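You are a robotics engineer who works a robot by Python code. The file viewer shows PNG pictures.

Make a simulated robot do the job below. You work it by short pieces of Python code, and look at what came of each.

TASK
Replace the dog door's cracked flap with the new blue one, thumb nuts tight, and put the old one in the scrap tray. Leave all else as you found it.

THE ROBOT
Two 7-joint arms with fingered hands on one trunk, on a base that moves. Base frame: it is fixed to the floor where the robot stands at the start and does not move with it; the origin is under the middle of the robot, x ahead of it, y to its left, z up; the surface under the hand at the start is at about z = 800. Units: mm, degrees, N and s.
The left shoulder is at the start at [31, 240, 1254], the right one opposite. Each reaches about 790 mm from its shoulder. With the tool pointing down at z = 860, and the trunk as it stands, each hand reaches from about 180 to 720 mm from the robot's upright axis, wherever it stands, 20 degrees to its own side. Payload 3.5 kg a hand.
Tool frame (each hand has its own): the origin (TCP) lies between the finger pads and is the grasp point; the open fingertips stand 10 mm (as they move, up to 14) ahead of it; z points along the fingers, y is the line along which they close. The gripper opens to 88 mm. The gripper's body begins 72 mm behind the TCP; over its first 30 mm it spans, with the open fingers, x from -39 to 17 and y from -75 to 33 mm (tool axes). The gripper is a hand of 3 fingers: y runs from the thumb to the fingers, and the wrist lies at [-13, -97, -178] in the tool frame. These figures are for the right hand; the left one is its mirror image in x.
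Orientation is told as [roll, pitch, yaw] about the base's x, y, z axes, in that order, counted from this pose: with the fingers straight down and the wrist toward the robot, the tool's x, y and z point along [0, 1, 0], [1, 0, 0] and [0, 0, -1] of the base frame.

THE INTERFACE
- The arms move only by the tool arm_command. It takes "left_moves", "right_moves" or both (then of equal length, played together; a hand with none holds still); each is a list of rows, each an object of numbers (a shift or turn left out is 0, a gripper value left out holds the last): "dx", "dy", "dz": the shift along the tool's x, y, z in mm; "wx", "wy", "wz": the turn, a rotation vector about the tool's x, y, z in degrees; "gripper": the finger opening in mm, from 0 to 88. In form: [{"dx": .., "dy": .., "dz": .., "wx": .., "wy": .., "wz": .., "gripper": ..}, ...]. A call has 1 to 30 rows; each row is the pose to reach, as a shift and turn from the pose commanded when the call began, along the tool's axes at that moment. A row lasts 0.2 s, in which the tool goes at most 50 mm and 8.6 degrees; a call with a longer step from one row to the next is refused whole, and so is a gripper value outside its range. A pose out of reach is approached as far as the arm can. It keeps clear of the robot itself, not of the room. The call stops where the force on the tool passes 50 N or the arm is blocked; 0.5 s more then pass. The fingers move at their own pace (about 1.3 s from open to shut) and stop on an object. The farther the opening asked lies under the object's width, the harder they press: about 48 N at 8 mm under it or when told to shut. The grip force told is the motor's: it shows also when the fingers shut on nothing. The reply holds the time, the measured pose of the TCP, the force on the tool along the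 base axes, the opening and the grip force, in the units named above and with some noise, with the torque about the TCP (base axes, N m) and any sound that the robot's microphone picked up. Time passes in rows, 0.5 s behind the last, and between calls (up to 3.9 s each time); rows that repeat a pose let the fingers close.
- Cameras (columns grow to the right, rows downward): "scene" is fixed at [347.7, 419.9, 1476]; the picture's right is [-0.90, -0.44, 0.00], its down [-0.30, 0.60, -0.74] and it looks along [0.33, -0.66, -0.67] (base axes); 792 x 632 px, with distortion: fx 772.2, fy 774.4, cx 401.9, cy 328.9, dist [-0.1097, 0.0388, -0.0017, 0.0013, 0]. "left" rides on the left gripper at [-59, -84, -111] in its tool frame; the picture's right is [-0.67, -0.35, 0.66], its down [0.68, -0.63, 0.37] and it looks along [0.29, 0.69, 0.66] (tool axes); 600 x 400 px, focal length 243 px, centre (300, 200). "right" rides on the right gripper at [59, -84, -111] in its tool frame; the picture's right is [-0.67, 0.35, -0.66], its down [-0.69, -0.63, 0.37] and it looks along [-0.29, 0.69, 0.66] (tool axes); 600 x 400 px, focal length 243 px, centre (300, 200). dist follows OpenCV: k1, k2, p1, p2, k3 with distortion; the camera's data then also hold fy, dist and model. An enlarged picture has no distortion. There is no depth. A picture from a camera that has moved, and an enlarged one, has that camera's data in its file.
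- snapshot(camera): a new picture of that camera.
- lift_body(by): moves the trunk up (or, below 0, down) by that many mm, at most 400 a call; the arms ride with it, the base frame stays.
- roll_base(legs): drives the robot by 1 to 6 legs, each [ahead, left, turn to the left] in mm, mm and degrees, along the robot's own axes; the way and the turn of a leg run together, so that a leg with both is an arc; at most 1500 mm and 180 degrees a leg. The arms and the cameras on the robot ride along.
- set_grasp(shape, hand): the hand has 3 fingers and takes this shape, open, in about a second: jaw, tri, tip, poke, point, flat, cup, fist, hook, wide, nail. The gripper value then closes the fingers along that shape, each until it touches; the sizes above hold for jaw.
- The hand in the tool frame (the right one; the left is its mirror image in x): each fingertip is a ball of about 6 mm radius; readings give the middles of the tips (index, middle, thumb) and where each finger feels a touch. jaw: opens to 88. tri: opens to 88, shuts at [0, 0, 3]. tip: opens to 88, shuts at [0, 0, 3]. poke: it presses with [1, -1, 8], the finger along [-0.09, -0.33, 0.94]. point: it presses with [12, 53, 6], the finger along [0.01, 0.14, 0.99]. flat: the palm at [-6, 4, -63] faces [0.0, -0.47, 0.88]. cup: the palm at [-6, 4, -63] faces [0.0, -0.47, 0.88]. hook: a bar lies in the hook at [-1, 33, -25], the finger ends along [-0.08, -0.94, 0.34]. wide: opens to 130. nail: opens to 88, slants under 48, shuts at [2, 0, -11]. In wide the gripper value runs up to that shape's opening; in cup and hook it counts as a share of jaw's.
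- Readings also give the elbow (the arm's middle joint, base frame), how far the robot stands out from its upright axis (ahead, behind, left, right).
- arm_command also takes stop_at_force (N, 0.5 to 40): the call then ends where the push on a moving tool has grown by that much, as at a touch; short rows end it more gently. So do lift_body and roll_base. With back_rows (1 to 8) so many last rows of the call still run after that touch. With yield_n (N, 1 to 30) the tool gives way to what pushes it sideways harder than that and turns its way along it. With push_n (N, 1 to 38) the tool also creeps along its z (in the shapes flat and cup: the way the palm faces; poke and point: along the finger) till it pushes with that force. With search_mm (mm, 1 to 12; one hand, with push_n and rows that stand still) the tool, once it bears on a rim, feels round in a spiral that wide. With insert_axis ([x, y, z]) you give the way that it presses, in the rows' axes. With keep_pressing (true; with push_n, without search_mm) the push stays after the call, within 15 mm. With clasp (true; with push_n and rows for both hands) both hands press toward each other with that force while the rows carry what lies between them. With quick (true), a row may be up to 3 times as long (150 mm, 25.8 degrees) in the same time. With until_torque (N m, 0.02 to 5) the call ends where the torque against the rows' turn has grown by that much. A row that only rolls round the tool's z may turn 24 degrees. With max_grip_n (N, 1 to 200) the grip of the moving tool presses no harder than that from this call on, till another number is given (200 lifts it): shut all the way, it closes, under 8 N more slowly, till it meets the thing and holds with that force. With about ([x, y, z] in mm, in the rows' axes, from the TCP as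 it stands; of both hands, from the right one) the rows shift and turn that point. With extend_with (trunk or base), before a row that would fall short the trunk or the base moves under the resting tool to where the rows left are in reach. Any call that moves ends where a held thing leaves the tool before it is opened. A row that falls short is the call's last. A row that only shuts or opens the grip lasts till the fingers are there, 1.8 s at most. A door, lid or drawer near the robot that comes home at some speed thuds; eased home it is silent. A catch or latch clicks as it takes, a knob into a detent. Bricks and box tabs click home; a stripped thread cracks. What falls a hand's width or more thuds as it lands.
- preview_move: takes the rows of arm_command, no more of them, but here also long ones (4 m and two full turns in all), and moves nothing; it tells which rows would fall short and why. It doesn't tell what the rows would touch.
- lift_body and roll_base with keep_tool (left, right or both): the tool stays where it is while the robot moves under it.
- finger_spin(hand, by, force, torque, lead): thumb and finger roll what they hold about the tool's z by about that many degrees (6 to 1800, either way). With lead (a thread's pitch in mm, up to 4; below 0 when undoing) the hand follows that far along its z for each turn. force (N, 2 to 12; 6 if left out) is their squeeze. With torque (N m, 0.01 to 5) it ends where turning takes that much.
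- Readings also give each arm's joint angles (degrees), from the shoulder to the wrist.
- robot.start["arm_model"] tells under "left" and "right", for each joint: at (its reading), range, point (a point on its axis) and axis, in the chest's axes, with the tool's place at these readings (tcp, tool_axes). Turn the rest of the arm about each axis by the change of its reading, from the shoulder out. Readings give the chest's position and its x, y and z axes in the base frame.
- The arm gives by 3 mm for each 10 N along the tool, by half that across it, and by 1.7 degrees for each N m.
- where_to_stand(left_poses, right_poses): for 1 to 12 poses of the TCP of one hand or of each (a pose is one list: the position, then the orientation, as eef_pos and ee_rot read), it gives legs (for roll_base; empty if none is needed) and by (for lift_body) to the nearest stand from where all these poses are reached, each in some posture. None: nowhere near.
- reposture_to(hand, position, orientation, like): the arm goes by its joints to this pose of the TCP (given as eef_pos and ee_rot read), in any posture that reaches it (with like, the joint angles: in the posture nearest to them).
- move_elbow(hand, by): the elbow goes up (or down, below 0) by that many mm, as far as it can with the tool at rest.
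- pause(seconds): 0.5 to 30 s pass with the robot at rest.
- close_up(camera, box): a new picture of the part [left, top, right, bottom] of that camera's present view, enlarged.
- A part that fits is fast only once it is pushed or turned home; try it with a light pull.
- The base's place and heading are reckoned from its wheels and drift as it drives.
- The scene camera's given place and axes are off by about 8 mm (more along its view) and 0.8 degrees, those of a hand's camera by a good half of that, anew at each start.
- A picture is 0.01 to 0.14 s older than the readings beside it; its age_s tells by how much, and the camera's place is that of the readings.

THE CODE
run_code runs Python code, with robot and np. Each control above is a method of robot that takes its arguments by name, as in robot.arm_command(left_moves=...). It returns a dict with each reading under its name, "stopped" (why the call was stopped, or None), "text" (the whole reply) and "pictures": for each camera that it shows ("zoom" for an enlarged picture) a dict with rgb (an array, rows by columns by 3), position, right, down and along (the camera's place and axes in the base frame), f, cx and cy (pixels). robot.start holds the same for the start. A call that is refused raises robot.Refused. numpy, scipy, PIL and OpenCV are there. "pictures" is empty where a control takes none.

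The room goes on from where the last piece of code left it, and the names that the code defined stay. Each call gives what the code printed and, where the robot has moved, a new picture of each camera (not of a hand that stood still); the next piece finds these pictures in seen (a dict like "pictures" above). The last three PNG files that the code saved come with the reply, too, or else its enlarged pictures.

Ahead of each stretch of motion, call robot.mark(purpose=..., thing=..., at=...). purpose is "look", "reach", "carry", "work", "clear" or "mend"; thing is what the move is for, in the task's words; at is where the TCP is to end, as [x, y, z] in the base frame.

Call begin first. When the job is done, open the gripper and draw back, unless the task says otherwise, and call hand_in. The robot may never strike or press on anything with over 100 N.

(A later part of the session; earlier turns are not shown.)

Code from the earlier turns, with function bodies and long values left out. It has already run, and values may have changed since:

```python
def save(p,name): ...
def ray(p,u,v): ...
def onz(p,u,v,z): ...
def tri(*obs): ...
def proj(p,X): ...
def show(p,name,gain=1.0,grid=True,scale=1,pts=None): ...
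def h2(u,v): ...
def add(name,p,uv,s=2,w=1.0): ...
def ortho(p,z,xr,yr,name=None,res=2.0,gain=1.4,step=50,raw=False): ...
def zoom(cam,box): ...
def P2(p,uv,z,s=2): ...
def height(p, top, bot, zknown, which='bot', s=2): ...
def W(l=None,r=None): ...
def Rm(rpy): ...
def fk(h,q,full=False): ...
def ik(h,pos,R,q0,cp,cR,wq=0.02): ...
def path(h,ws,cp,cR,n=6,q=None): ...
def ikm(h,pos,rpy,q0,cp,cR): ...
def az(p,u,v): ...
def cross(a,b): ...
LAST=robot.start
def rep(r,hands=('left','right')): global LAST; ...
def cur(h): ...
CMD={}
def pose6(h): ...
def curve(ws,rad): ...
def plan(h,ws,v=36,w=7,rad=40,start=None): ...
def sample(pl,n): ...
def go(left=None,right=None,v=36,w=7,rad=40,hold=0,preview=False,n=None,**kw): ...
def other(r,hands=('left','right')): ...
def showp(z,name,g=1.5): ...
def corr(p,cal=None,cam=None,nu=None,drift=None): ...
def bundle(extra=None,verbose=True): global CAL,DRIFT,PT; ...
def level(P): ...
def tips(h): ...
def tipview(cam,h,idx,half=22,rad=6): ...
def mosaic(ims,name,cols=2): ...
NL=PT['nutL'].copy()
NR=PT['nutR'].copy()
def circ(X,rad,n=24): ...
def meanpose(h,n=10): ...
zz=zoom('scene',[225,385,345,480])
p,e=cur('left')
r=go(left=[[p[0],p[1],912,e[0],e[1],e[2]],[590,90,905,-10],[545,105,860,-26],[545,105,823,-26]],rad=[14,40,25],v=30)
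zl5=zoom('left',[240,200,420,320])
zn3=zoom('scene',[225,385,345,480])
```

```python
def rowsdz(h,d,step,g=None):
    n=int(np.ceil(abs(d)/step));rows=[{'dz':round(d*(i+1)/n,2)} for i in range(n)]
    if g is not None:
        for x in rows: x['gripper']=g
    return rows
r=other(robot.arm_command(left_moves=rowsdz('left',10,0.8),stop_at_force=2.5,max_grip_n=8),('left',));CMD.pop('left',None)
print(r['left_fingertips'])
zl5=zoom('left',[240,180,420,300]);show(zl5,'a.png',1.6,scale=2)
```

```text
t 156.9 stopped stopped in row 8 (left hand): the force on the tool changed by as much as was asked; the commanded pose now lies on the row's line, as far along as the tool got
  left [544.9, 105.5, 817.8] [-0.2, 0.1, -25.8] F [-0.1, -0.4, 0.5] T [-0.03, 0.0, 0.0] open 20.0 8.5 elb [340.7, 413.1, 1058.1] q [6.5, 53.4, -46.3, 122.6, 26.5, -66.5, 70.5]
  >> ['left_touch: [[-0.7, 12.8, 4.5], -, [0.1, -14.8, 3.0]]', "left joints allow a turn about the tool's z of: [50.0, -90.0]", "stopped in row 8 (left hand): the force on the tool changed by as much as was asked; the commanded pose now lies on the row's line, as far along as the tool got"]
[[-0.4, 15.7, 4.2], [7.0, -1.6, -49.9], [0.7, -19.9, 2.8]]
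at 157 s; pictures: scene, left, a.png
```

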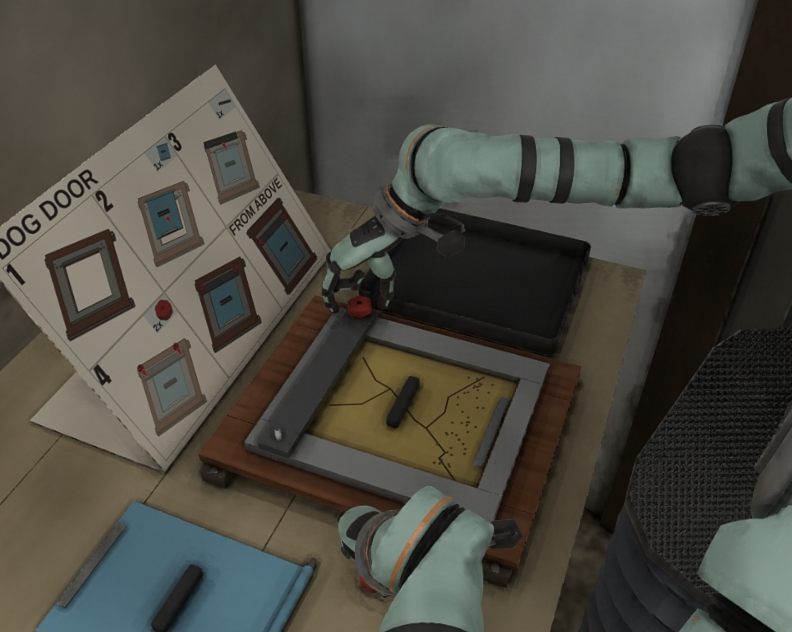

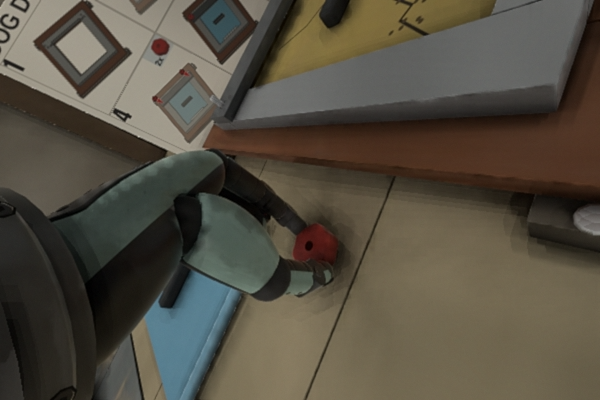

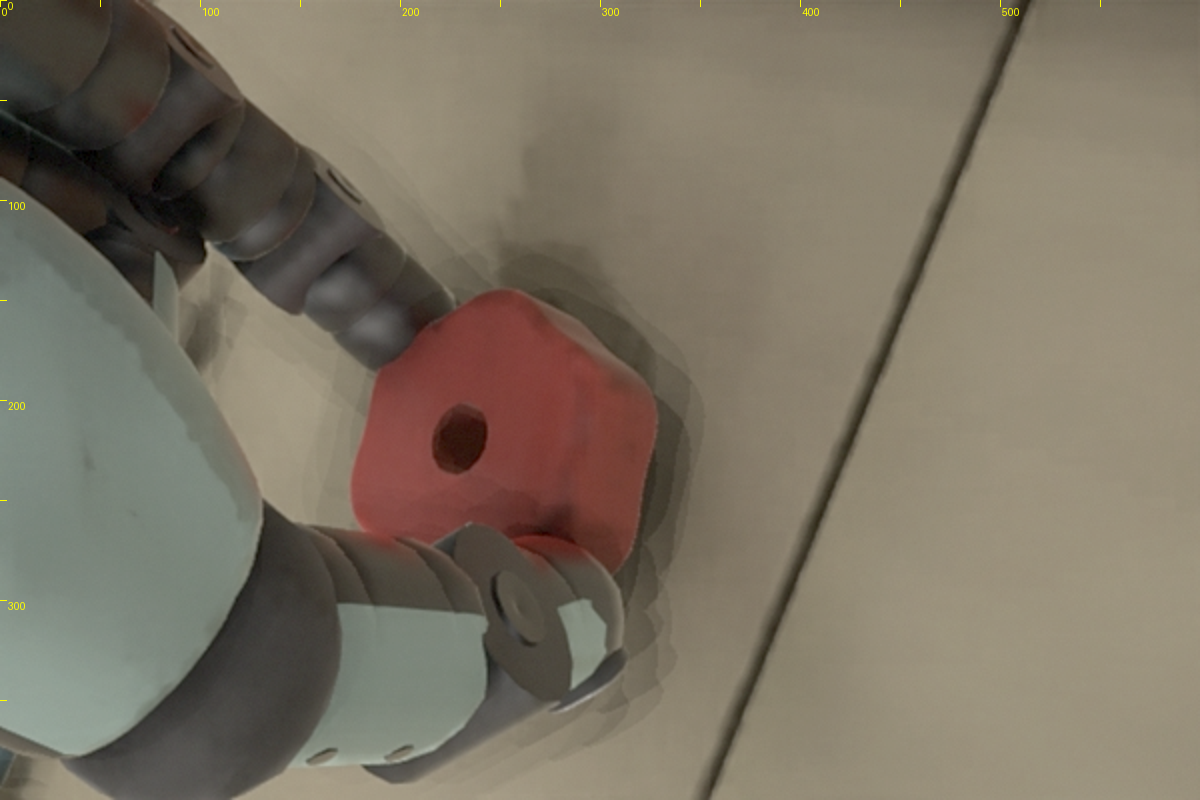

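```python
robot.mark(purpose='clear',thing='left thumb nut',at=[590,95,915])
p,e=cur('left');PARKL=pose6('left')
r=other(robot.arm_command(left_moves=[{'gripper':44}]),('left',))
zpl=zoom('left',[240,180,420,300]);show(zpl,'a.png',1.6,scale=2);tipsPL=tips('left')
r=go(left=[[p[0],p[1],870,-26,50],[590,95,915,-10,60]],rad=25)
robot.mark(purpose='work',thing='right thumb nut',at=[710,-178,882])
r=other(robot.finger_spin(hand='right',by=-1800,force=8,lead=-1.0),('right',));CMD.pop('right',None)
zz=zoom('scene',[300,270,420,365]);show(zz,'b.png',1.5,scale=2,pts=proj(corr(zz),[NR+[0,0,k] for k in (0,2,4,6)]))
```

```text
t 158.4 stopped None
  left [544.8, 105.5, 817.4] [-0.1, 0.1, -25.8] F [0.1, 0.1, 0.0] T [0.0, 0.0, 0.01] open 43.9 0.0 elb [340.7, 413.1, 1058.1] q [6.5, 53.4, -46.3, 122.6, 26.5, -66.4, 70.5]
  >> ['left_mean force: [-0.03, 0.15, 0.56]', 'right_mean force: [-0.02, 0.31, -0.01]', "left joints allow a turn about the tool's z of: [50.0, -90.0]"]
t 160.0 stopped None
  left [589.3, 93.2, 916.3] [-0.3, -0.1, -10.4] F [-0.2, -0.7, 1.2] T [0.01, -0.01, -0.03] open 58.0 0.1 elb [377.5, 382.9, 1052.8] q [15.0, 48.7, -35.9, 131.1, 46.4, -99.8, 89.3]
  >> ["left joints allow a turn about the tool's z of: [310.0, -70.0]"]
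t 225.1 stopped None
  right [709.8, -177.7, 874.4] [0.2, 0.5, 63.5] F [-0.4, -0.2, -0.4] T [0.0, 0.0, 0.0] open 34.4 0.1 elb [409.9, -361.7, 1108.6] q [58.5, 19.7, -51.8, 51.7, 101.0, -65.3, -32.2]
  >> ['left_mean force: [0.04, -0.06, -0.05]', 'right_mean force: [0.25, 0.34, 0.13]', 'fingers rolled: -390.0', 'strokes: 7']
at 225 s; pictures: scene, right, left, a.png, b.png
```

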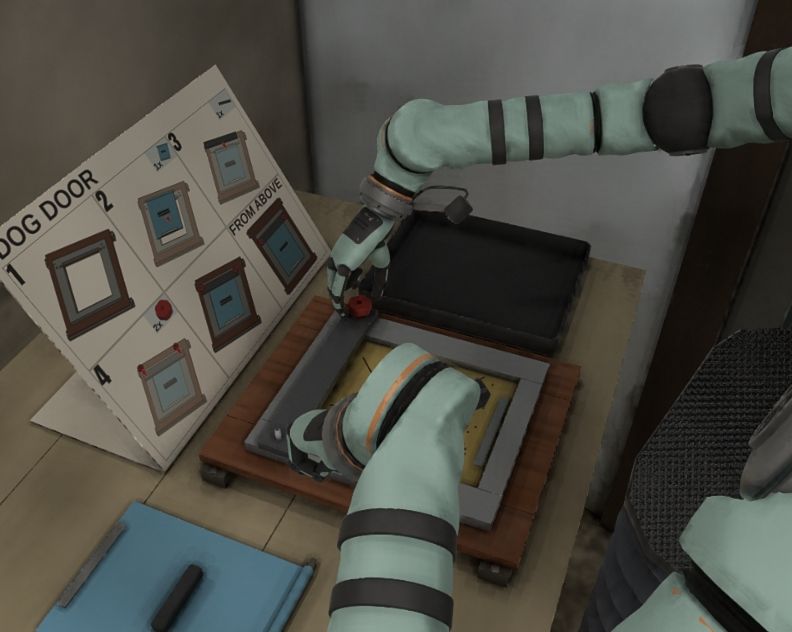

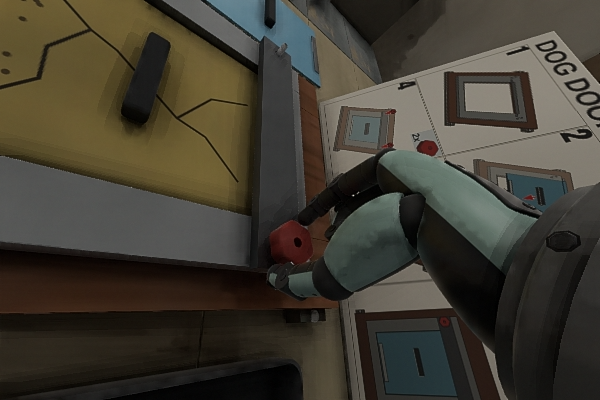

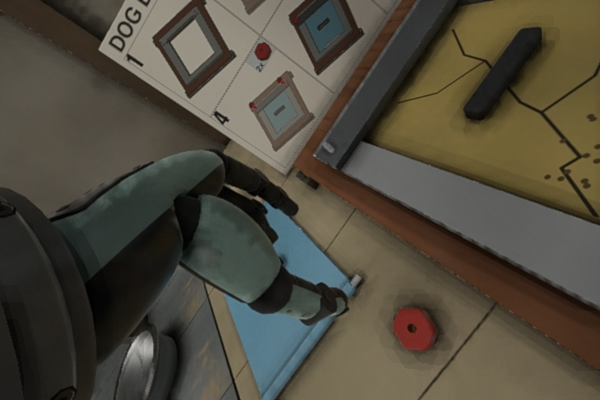

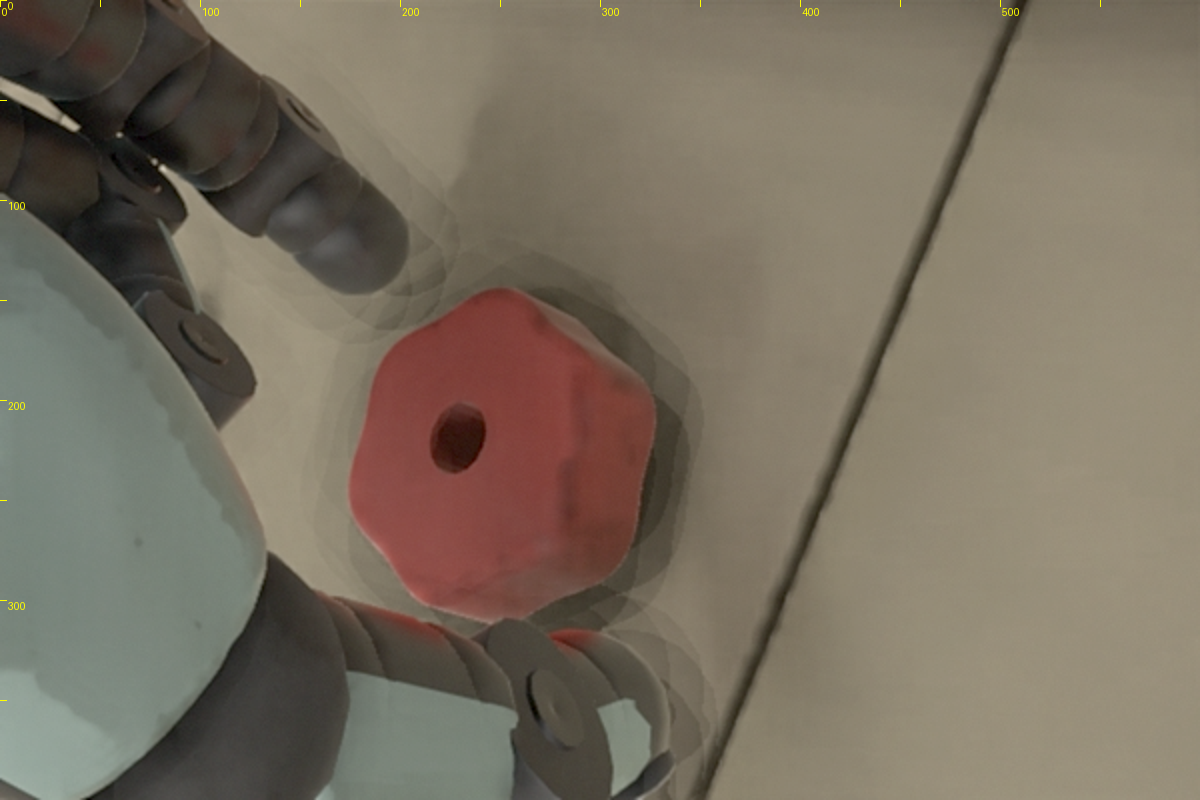

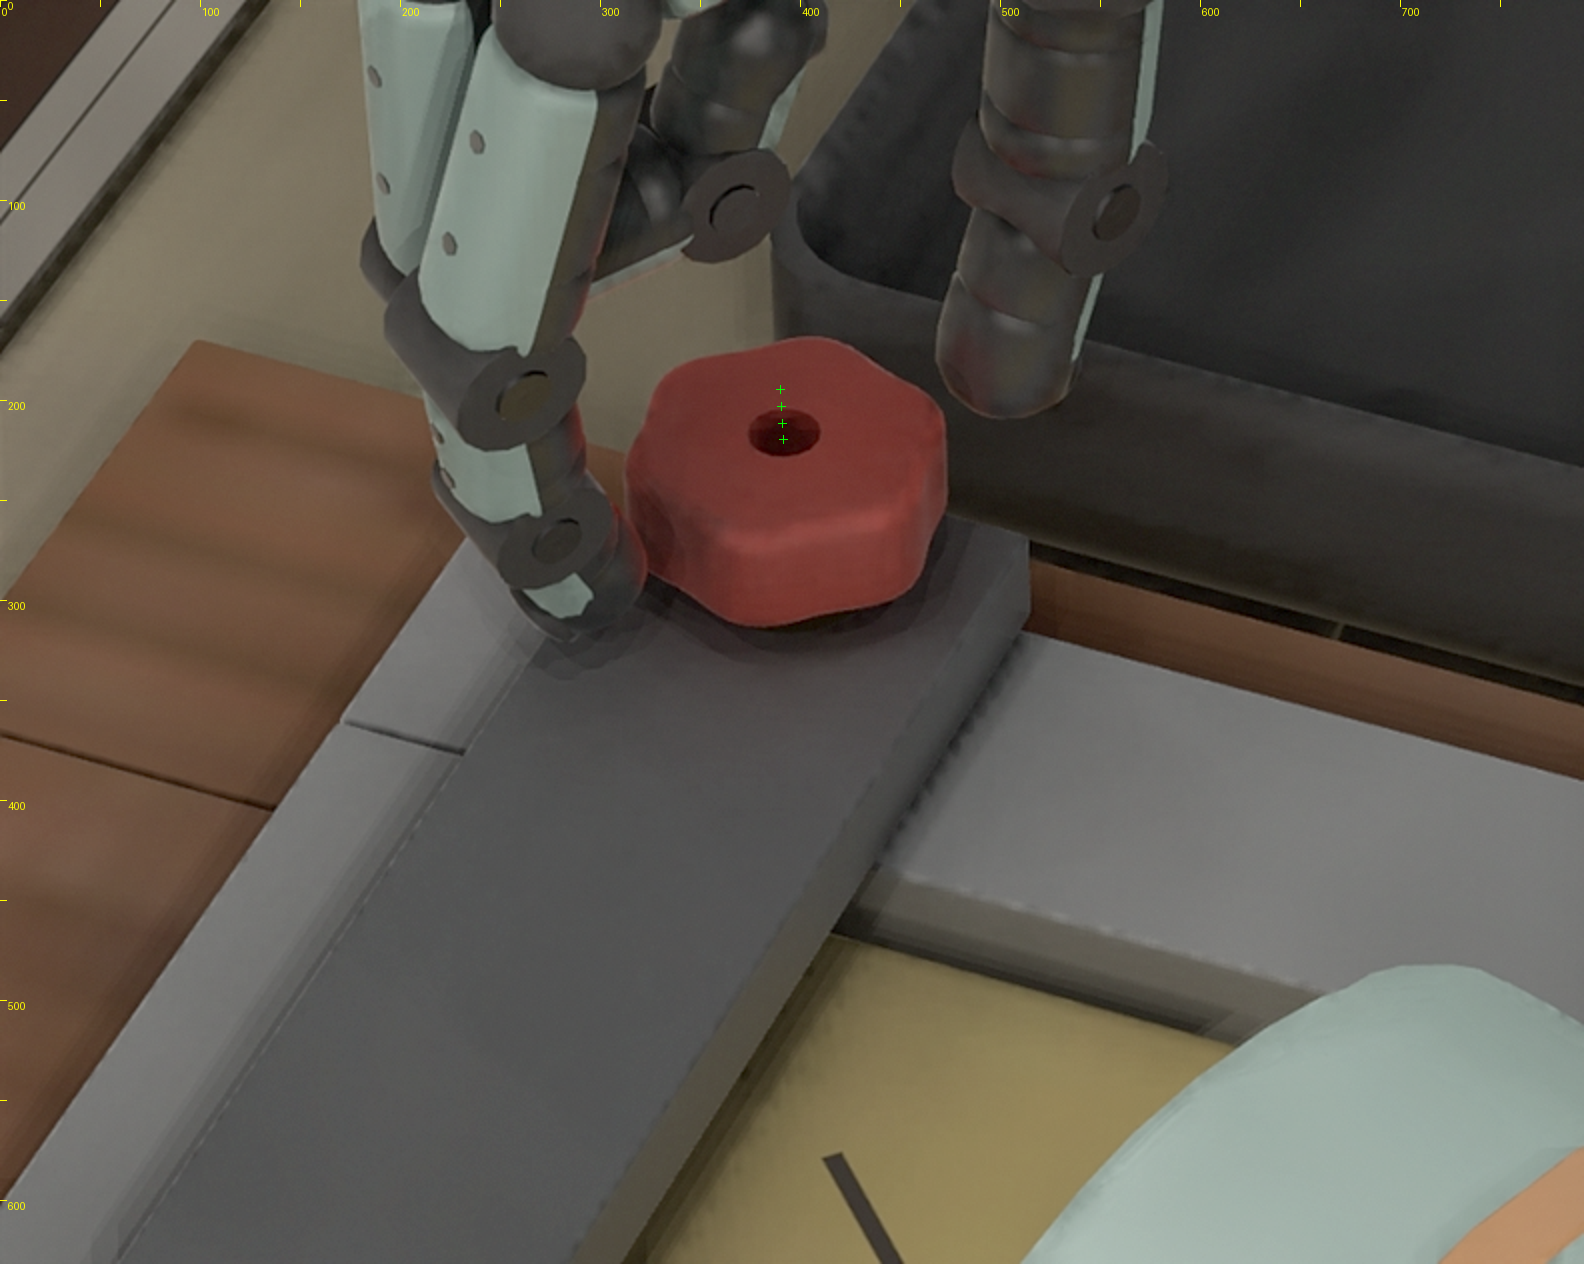

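```python
r=other(robot.arm_command(right_moves=[{'dz':2.2}],max_grip_n=8),('right',))
r=other(robot.finger_spin(hand='right',by=-1800,force=8,lead=-1.0),('right',));CMD.pop('right',None)
zz=zoom('scene',[300,270,420,365]);show(zz,'b.png',1.5,scale=1,pts=proj(corr(zz),[NR+[0,0,k] for k in (0,2,4,6)]))
```

```text
t 225.6 stopped None
  right [709.6, -178.7, 871.9] [0.2, 0.5, 63.5] F [0.6, -1.1, -0.6] T [0.03, 0.01, -0.01] open 34.4 0.2 elb [412.4, -359.0, 1111.0] q [58.5, 19.4, -51.7, 51.0, 101.0, -65.2, -32.8]
  >> ["right joints allow a turn about the tool's z of: [140.0, -20.0]"]
t 296.1 stopped None
  right [709.9, -178.8, 875.8] [0.5, 1.0, 63.4] F [0.3, -0.4, -0.2] T [-0.01, -0.01, 0.04] open 32.9 0.1 elb [417.6, -365.4, 1123.7] q [61.7, 21.7, -59.7, 51.6, 107.0, -61.3, -32.8]
  >> ['left_mean force: [-0.02, -0.02, -0.11]', 'right_mean force: [-0.47, -0.35, 0.14]', 'fingers rolled: -540.0', 'strokes: 7']
at 296 s; pictures: scene, b.png
```

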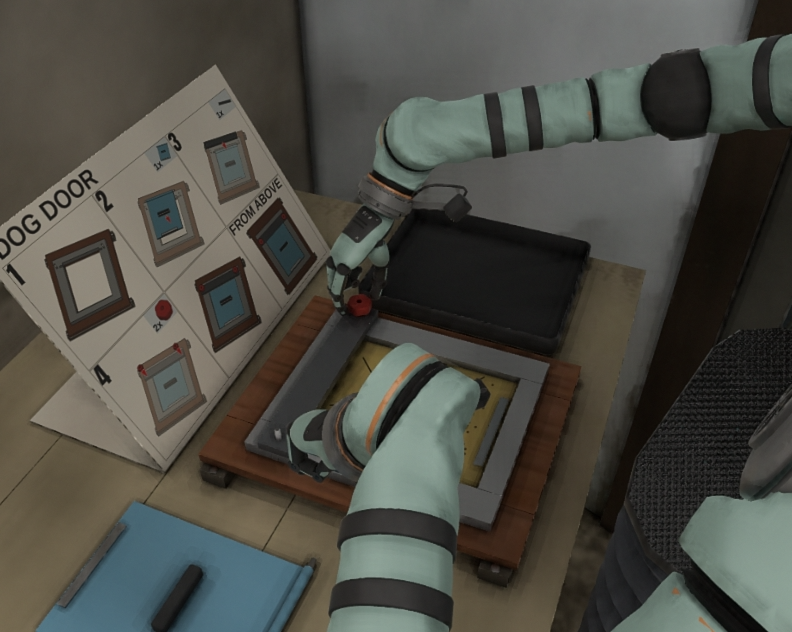

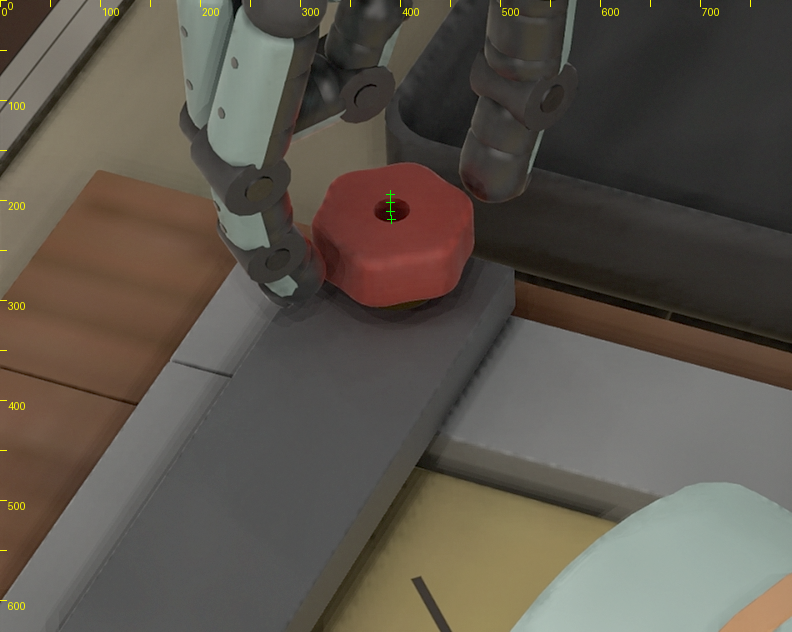

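```python
r=other(robot.arm_command(right_moves=[{'dz':2.5}],max_grip_n=8),('right',))
r=other(robot.finger_spin(hand='right',by=-1800,force=8,lead=-1.0),('right',));CMD.pop('right',None)
zz=zoom('scene',[300,270,420,365]);show(zz,'b.png',1.5,scale=1,pts=proj(corr(zz),[NR+[0,0,k] for k in (0,2,4,6)]))
```

```text
t 296.6 stopped None
  right [710.6, -179.0, 872.9] [0.5, 1.0, 63.4] F [0.0, 0.3, -0.6] T [0.06, 0.04, 0.01] open 32.9 0.2 elb [417.9, -361.1, 1121.6] q [61.6, 21.2, -59.6, 50.7, 107.1, -61.2, -33.5]
  >> ["right joints allow a turn about the tool's z of: [140.0, -20.0]"]
t 368.2 stopped None
  right [710.9, -177.9, 875.8] [0.8, 1.4, 62.9] F [0.0, 0.8, 0.2] T [-0.01, 0.02, 0.02] open 34.2 0.1 elb [421.1, -369.9, 1137.4] q [64.5, 22.6, -66.2, 51.1, 111.8, -58.1, -33.2]
  >> ['left_mean force: [0.16, -0.03, -0.14]', 'right_mean force: [-0.05, 0.15, 0.19]', 'fingers rolled: -540.0', 'strokes: 7']
at 368 s; pictures: scene, b.png
```

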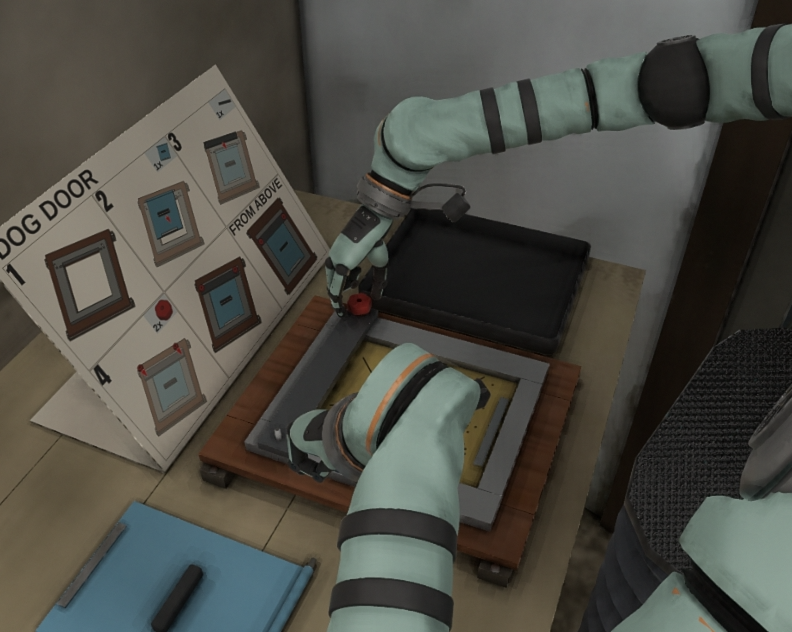

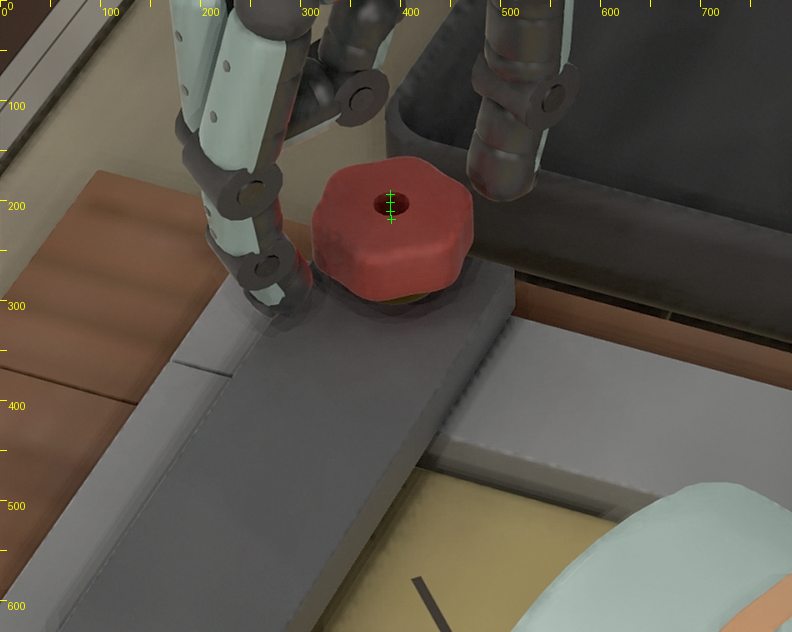

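```python
r=other(robot.finger_spin(hand='right',by=-720,force=8,lead=-1.0),('right',));CMD.pop('right',None)
zz=zoom('scene',[300,270,420,365]);show(zz,'b.png',1.7,scale=2,pts=proj(corr(zz),[NR+[0,0,k] for k in (0,2,4,6)]))
```

```text
t 371.4 stopped the wrist has no room to roll
  right [711.1, -177.8, 875.7] [0.8, 1.4, 62.9] F [0.9, -0.2, 0.6] T [0.03, -0.04, -0.05] open 20.0 7.9 elb [421.1, -369.9, 1137.4] q [64.4, 22.6, -66.2, 51.1, 111.8, -58.1, -33.2]
  >> ['left_mean force: [-0.07, 0.05, -0.04]', 'right_mean force: [0.63, 0.36, -0.05]', 'right_touch: [[0.1, 14.7, 4.7], -, [0.5, -15.3, 2.7]]', 'fingers rolled: 0.0', 'strokes: 0']
at 371 s; pictures: scene, right, b.png
```

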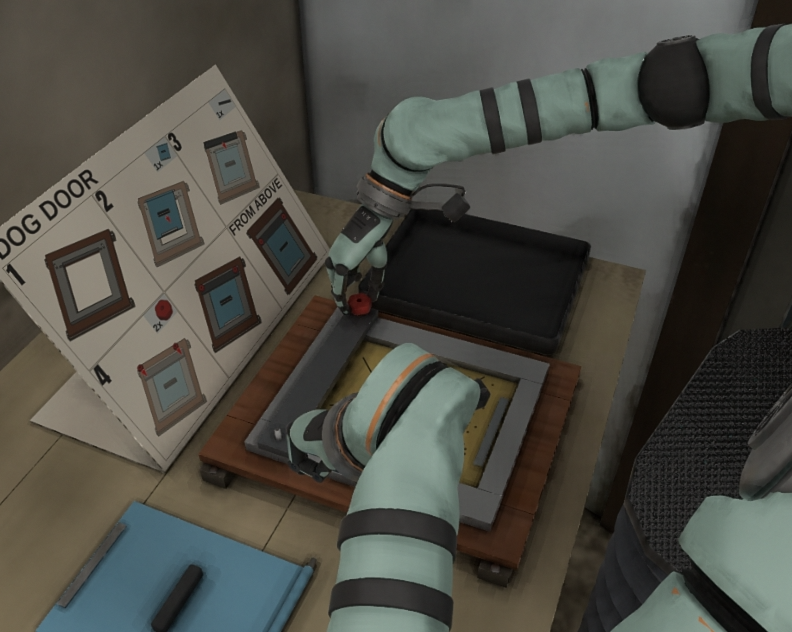

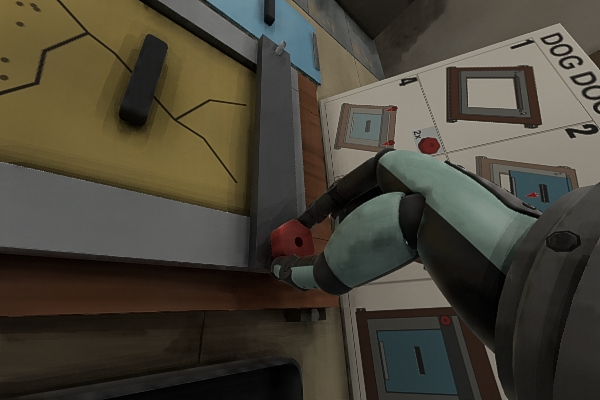

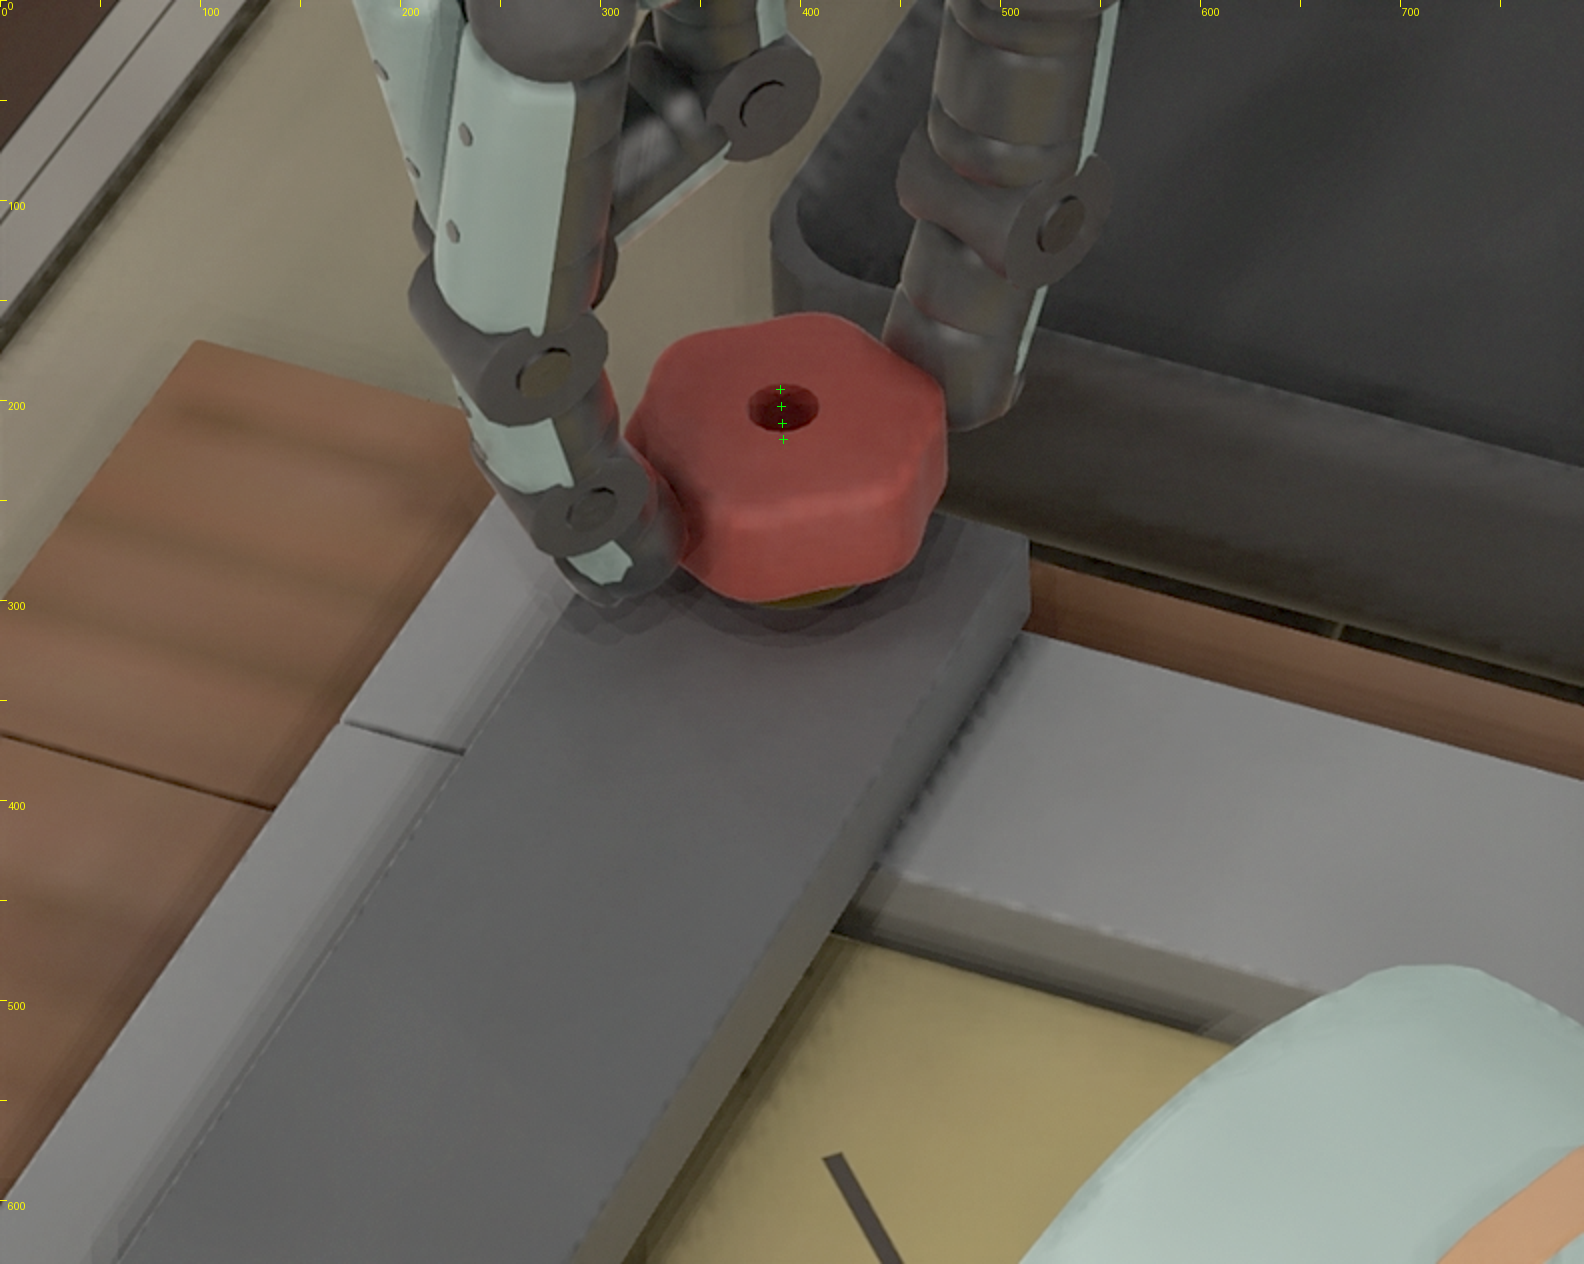

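```python
r=other(robot.arm_command(right_moves=[{'gripper':40}]),('right',))
r=go(right=[[NR[0],NR[1],875,0,0,-25,40]],w=8.2)
r=other(robot.finger_spin(hand='right',by=-720,force=8,lead=-1.0),('right',));CMD.pop('right',None)
zz=zoom('scene',[300,270,420,365]);show(zz,'b.png',1.7,scale=1,pts=proj(corr(zz),[NR+[0,0,k] for k in (0,2,4,6)]))
```

```text
t 372.9 stopped None
  right [710.9, -177.9, 875.8] [0.8, 1.4, 62.9] F [-0.6, 0.2, -1.0] T [-0.01, 0.0, 0.03] open 40.7 0.1 elb [421.1, -369.9, 1137.4] q [64.5, 22.6, -66.2, 51.1, 111.8, -58.1, -33.2]
  >> ['left_mean force: [-0.17, -0.03, -0.27]', 'right_mean force: [0.37, 0.02, 0.04]', "right joints allow a turn about the tool's z of: [20.0, -20.0]"]
t 375.9 stopped None
  right [709.2, -177.9, 874.8] [0.0, 0.2, -24.8] F [0.3, 0.0, -0.4] T [-0.01, 0.0, -0.05] open 40.7 0.0 elb [419.4, -349.8, 1122.5] q [62.9, 19.0, -72.2, 71.3, 52.0, -86.8, 110.8]
  >> ["right joints allow a turn about the tool's z of: [50.0, -60.0]"]
t 397.5 stopped it has come off its thread and is still held
  right [710.1, -177.3, 880.3] [0.2, 0.3, 15.0] F [-0.1, -0.6, -0.6] T [0.0, -0.01, 0.0] open 24.1 7.8 elb [402.5, -394.7, 1123.0] q [60.4, 27.6, -68.9, 75.2, 56.9, -57.4, 56.2]
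  >> ['right_touch: [[0.8, 13.9, 2.9], -, [-0.2, -14.0, 1.6]]', 'fingers rolled: -160.0', 'strokes: 3']
at 397 s; pictures: scene, right, b.png
```

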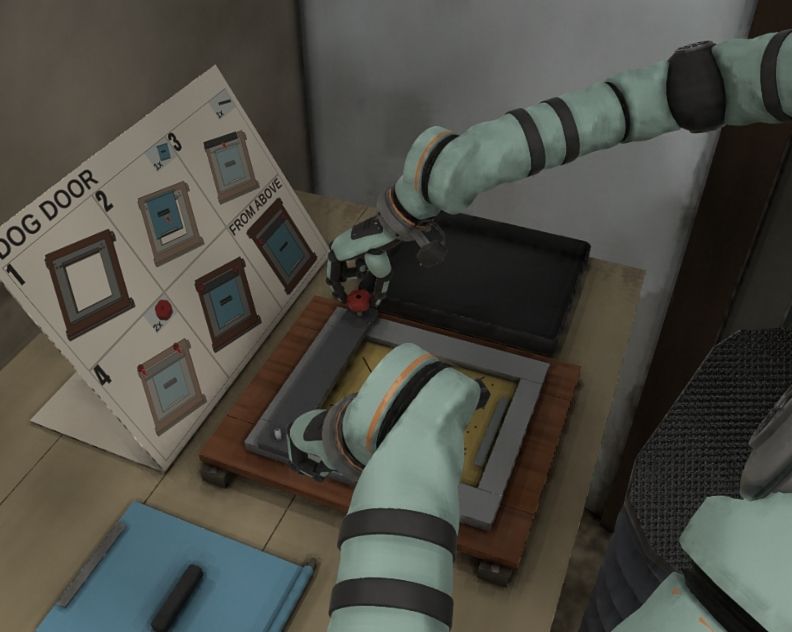

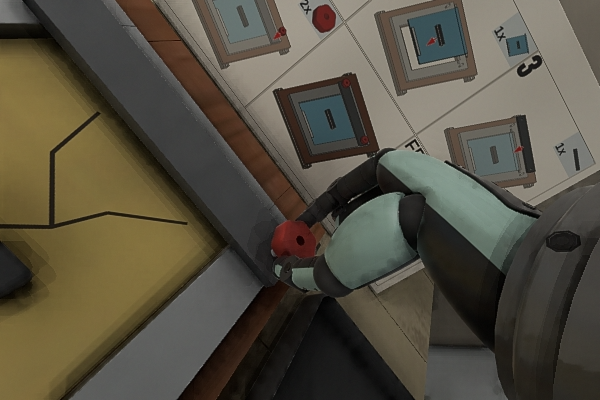

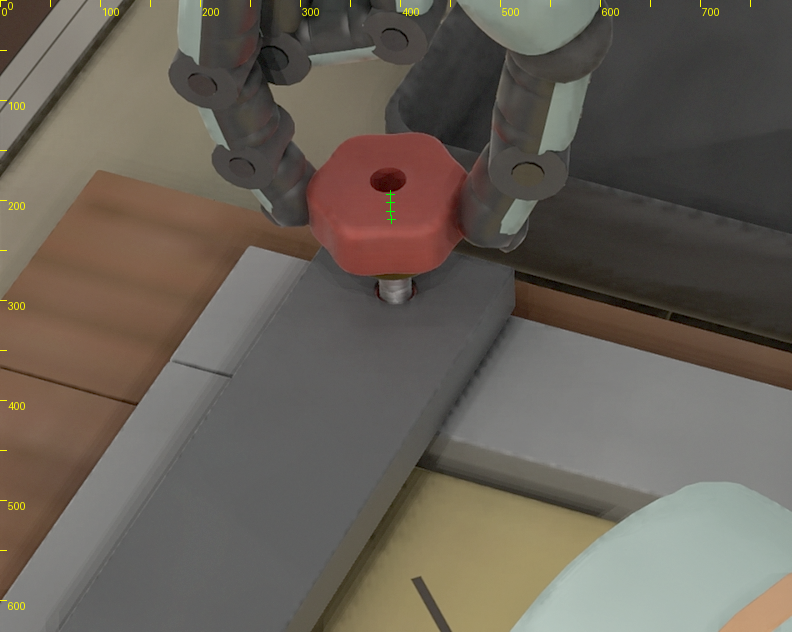

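```python
YAW=np.degrees(np.arctan2(NR[0]-NL[0],NL[1]-NR[1]));print('yaw',YAW)
FA=np.array([np.cos(np.radians(YAW)),np.sin(np.radians(YAW)),0]);FB=np.array([-FA[1],FA[0],0])
BAR=(NL+NR)/2
PR=PT['fNR']+13.5*FA+14.5*FB;print(PR,BAR)
robot.mark(purpose='carry',thing='right thumb nut',at=[float(PR[0]),float(PR[1]),862])
r=other(robot.set_grasp(shape='jaw',hand='left'),('left',))
p,e=cur('right')
r=go(right=[[p[0],p[1],915,e[0],e[1],e[2]],[PR[0]+10,PR[1],905,25],[PR[0],PR[1],865,25]],
     left=[[620,60,915,-5,75],[BAR[0],BAR[1],900,YAW,52],[BAR[0],BAR[1],880,YAW,50]],rad=[20,25],v=26,max_grip_n=8)
zb1=zoom('left',[200,0,560,400]);show(zb1,'a.png',1.6,scale=2,pts=proj(corr(zb1),[NL+[0,0,-3.5],NR+[0,0,-3.5],BAR+[0,0,-17.5]]+list(tips('left'))))
```

```text
yaw 4.2543985420952675
[ 490.89 -192.18  847.14] [702.16 -74.91 874.05]
t 398.4 stopped None
  left [589.1, 93.1, 915.9] [-0.2, -0.2, -10.5] F [0.1, -0.7, -0.3] T [-0.01, 0.03, 0.01] open 80.2 0.0 elb [377.5, 382.9, 1052.8] q [15.0, 48.8, -36.0, 131.1, 46.2, -99.7, 89.3]
  >> ['right_touch: [[1.5, 13.6, 2.7], -, [-0.7, -14.4, 1.8]]']
t 402.5 stopped None
  left [700.5, -77.4, 881.4] [-0.2, -0.3, 3.6] F [0.1, -0.2, -0.2] T [-0.01, -0.02, 0.04] open 50.4 0.1 elb [468.2, 186.7, 1038.7] q [41.5, 15.7, -45.1, 85.2, 36.2, -103.4, 101.0]
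  right [491.5, -193.1, 864.4] [-0.1, -0.1, 25.4] F [0.0, -0.5, 0.1] T [0.03, 0.03, 0.0] open 23.8 8.0 elb [284.4, -494.8, 1095.2] q [39.0, 49.7, -72.5, 123.6, 37.6, -68.2, 71.3]
  >> ['right_touch: [[1.3, 14.2, 3.2], -, [0.1, -15.3, 1.8]]', "left joints allow a turn about the tool's z of: [140.0, -70.0]", "right joints allow a turn about the tool's z of: [100.0, -40.0]"]
at 402 s; pictures: scene, right, left, a.png
```

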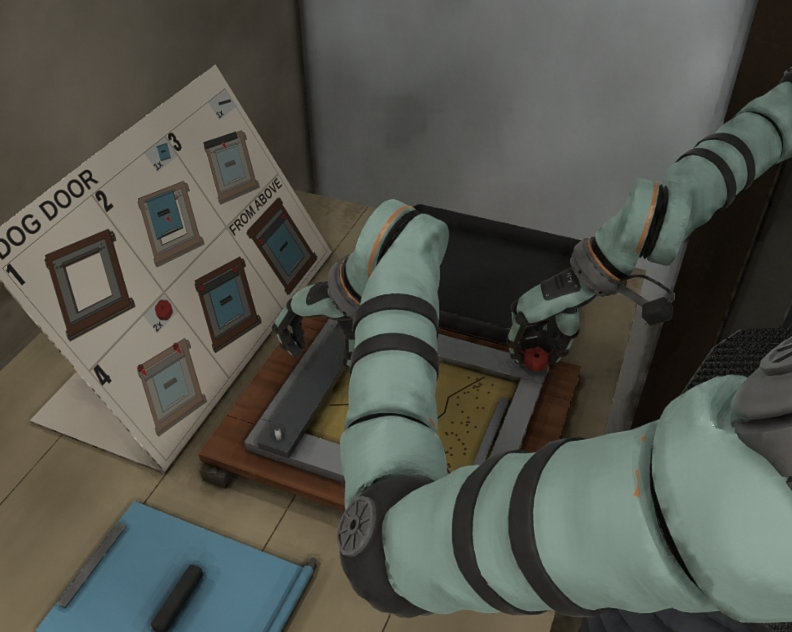

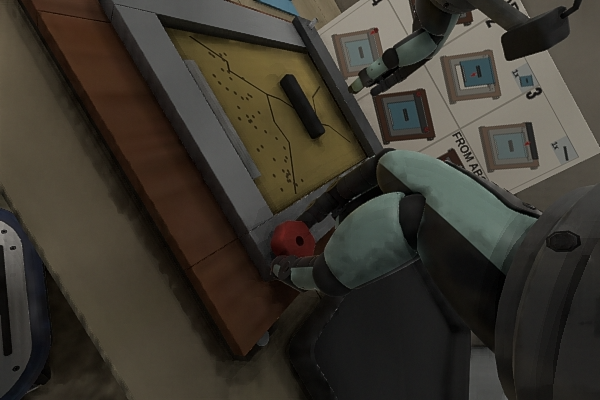

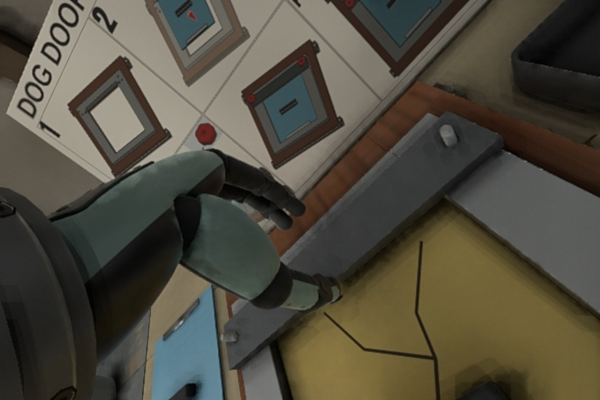

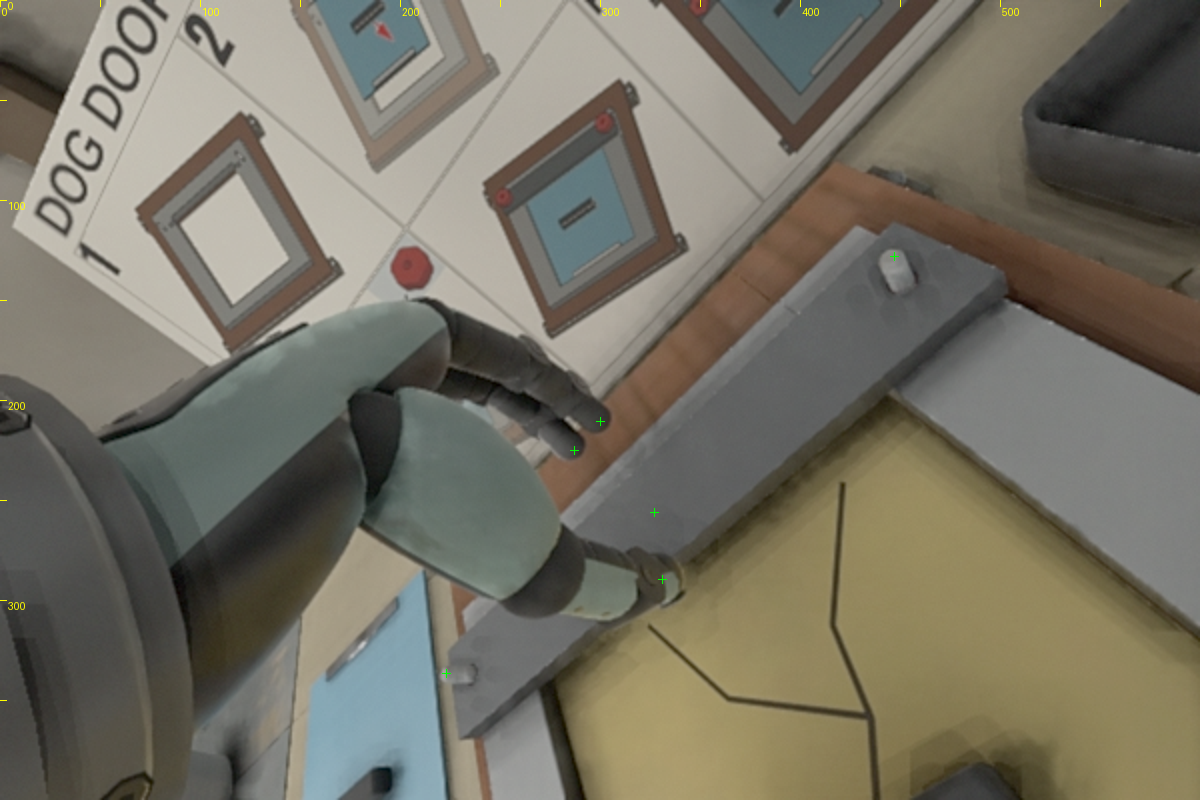

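```python
def camtool(r,h,p=None):
    p=p or r['pictures'][h];R=Rm(r[h+'_ee_rot']);M=np.array([p['right'],p['down'],p['along']]).T
    return R.T@(np.array(p['position'])-r[h+'_eef_pos']),R.T@M
for rr in (robot.start,r):
    for h in ('left','right'):
        a,b=camtool(rr,h);print(h,a,b.T.ravel().round(4).tolist())
a,b=camtool(r,'left',zb1);print('zoom',a,b.T.ravel().round(4).tolist())
r=other(robot.arm_command(right_moves=rowsdz('right',8,0.8),stop_at_force=2.5,max_grip_n=8),('right','left'));CMD.clear()
for h in ('left','right'):
    if h in r['pictures']: a,b=camtool(r,h);print(h,a,b.T.ravel().round(4).tolist())
zr5=zoom('right',[180,180,360,300]);show(zr5,'a.png',1.8,scale=2)
```

```text
left [ -58.31  -83.79 -110.66] [-0.6696, -0.3484, 0.656, 0.6858, -0.6292, 0.366, 0.2852, 0.695, 0.6602]
right [  60.59  -84.   -110.99] [-0.6694, 0.3494, -0.6557, -0.6861, -0.6293, 0.3651, -0.285, 0.6942, 0.661]
Traceback (most recent call last):
  File "code34", line 7, in <module>
    a,b=camtool(rr,h);print(h,a,b.T.ravel().round(4).tolist())
        ~~~~~~~^^^^^^
  File "code34", line 3, in camtool
    p=p or r['pictures'][h];R=Rm(r[h+'_ee_rot']);M=np.array([p['right'],p['down'],p['along']]).T
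           ~~~~~~~~~~~~~^^^
KeyError: 'left'
at 402 s; pictures: none, as the robot has not moved
```

```python
for h in ('left','right'):
    a,b=camtool(LAST,h,seen[h]);print(h,a,b.T.ravel().round(4).tolist())
a,b=camtool(LAST,'left',zb1);print('zoom',a,b.T.ravel().round(4).tolist())
r=other(robot.arm_command(right_moves=rowsdz('right',8,0.8),stop_at_force=2.5,max_grip_n=8),('right','left'));CMD.clear()
print(list(r['pictures']))
zr5=zoom('right',[180,180,360,300]);show(zr5,'a.png',1.8,scale=2)
for h,z in (('left',zoom('left',[180,180,360,300])),('right',zr5)):
    a,b=camtool(r,h,z);print(h,a,b.T.ravel().round(4).tolist(),z['position'])
print(zb1['position'],seen['left']['position'])
```

```text
left [ -58.69  -85.64 -112.75] [-0.6689, -0.3457, 0.658, 0.685, -0.6304, 0.3651, 0.2886, 0.695, 0.6584]
right [  57.98  -84.55 -110.05] [-0.6695, 0.3471, -0.6567, -0.6852, -0.63, 0.3654, -0.2869, 0.6947, 0.6597]
zoom [ -58.69  -85.64 -112.75] [-0.6689, -0.3457, 0.658, 0.685, -0.6304, 0.3651, 0.2886, 0.695, 0.6584]
t 404.7 stopped stopped in row 9 (right hand): the force on the tool changed by as much as was asked; the commanded pose now lies on the row's line, as far along as the tool got
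  right [491.6, -192.8, 860.1] [-0.1, -0.1, 25.3] F [0.1, 0.2, 2.3] T [0.03, -0.04, 0.04] open 22.7 8.2 elb [281.8, -495.3, 1092.8] q [38.6, 49.4, -72.6, 122.9, 37.0, -67.7, 71.0]
  left [700.5, -77.5, 881.5] [-0.2, -0.3, 3.6] F [0.4, 0.4, -1.1] T [0.0, 0.02, -0.01] open 51.4 0.1 elb [469.8, 183.6, 1036.7] q [41.5, 15.7, -45.1, 85.1, 36.2, -103.4, 101.0]
  >> ['right_touch: [[1.1, 13.7, 2.2], -, [-0.1, -15.0, 3.1]]', "right joints allow a turn about the tool's z of: [100.0, -40.0]", "stopped in row 9 (right hand): the force on the tool changed by as much as was asked; the commanded pose now lies on the row's line, as far along as the tool got"]
[]
left [ -58.79  -85.65 -112.75] [-0.6688, -0.3457, 0.6581, 0.6851, -0.6303, 0.3651, 0.2887, 0.6951, 0.6583] [ 618.1 -141.2  994. ]
right [  59.55  -83.83 -111.75] [-0.6684, 0.3475, -0.6575, -0.6862, -0.6293, 0.3649, -0.287, 0.6951, 0.6591] [ 390.1 -174.7  971.6]
[ 618.1 -141.   993.9] [ 618.1 -141.   993.9]
at 405 s; pictures: scene, right, a.png
```

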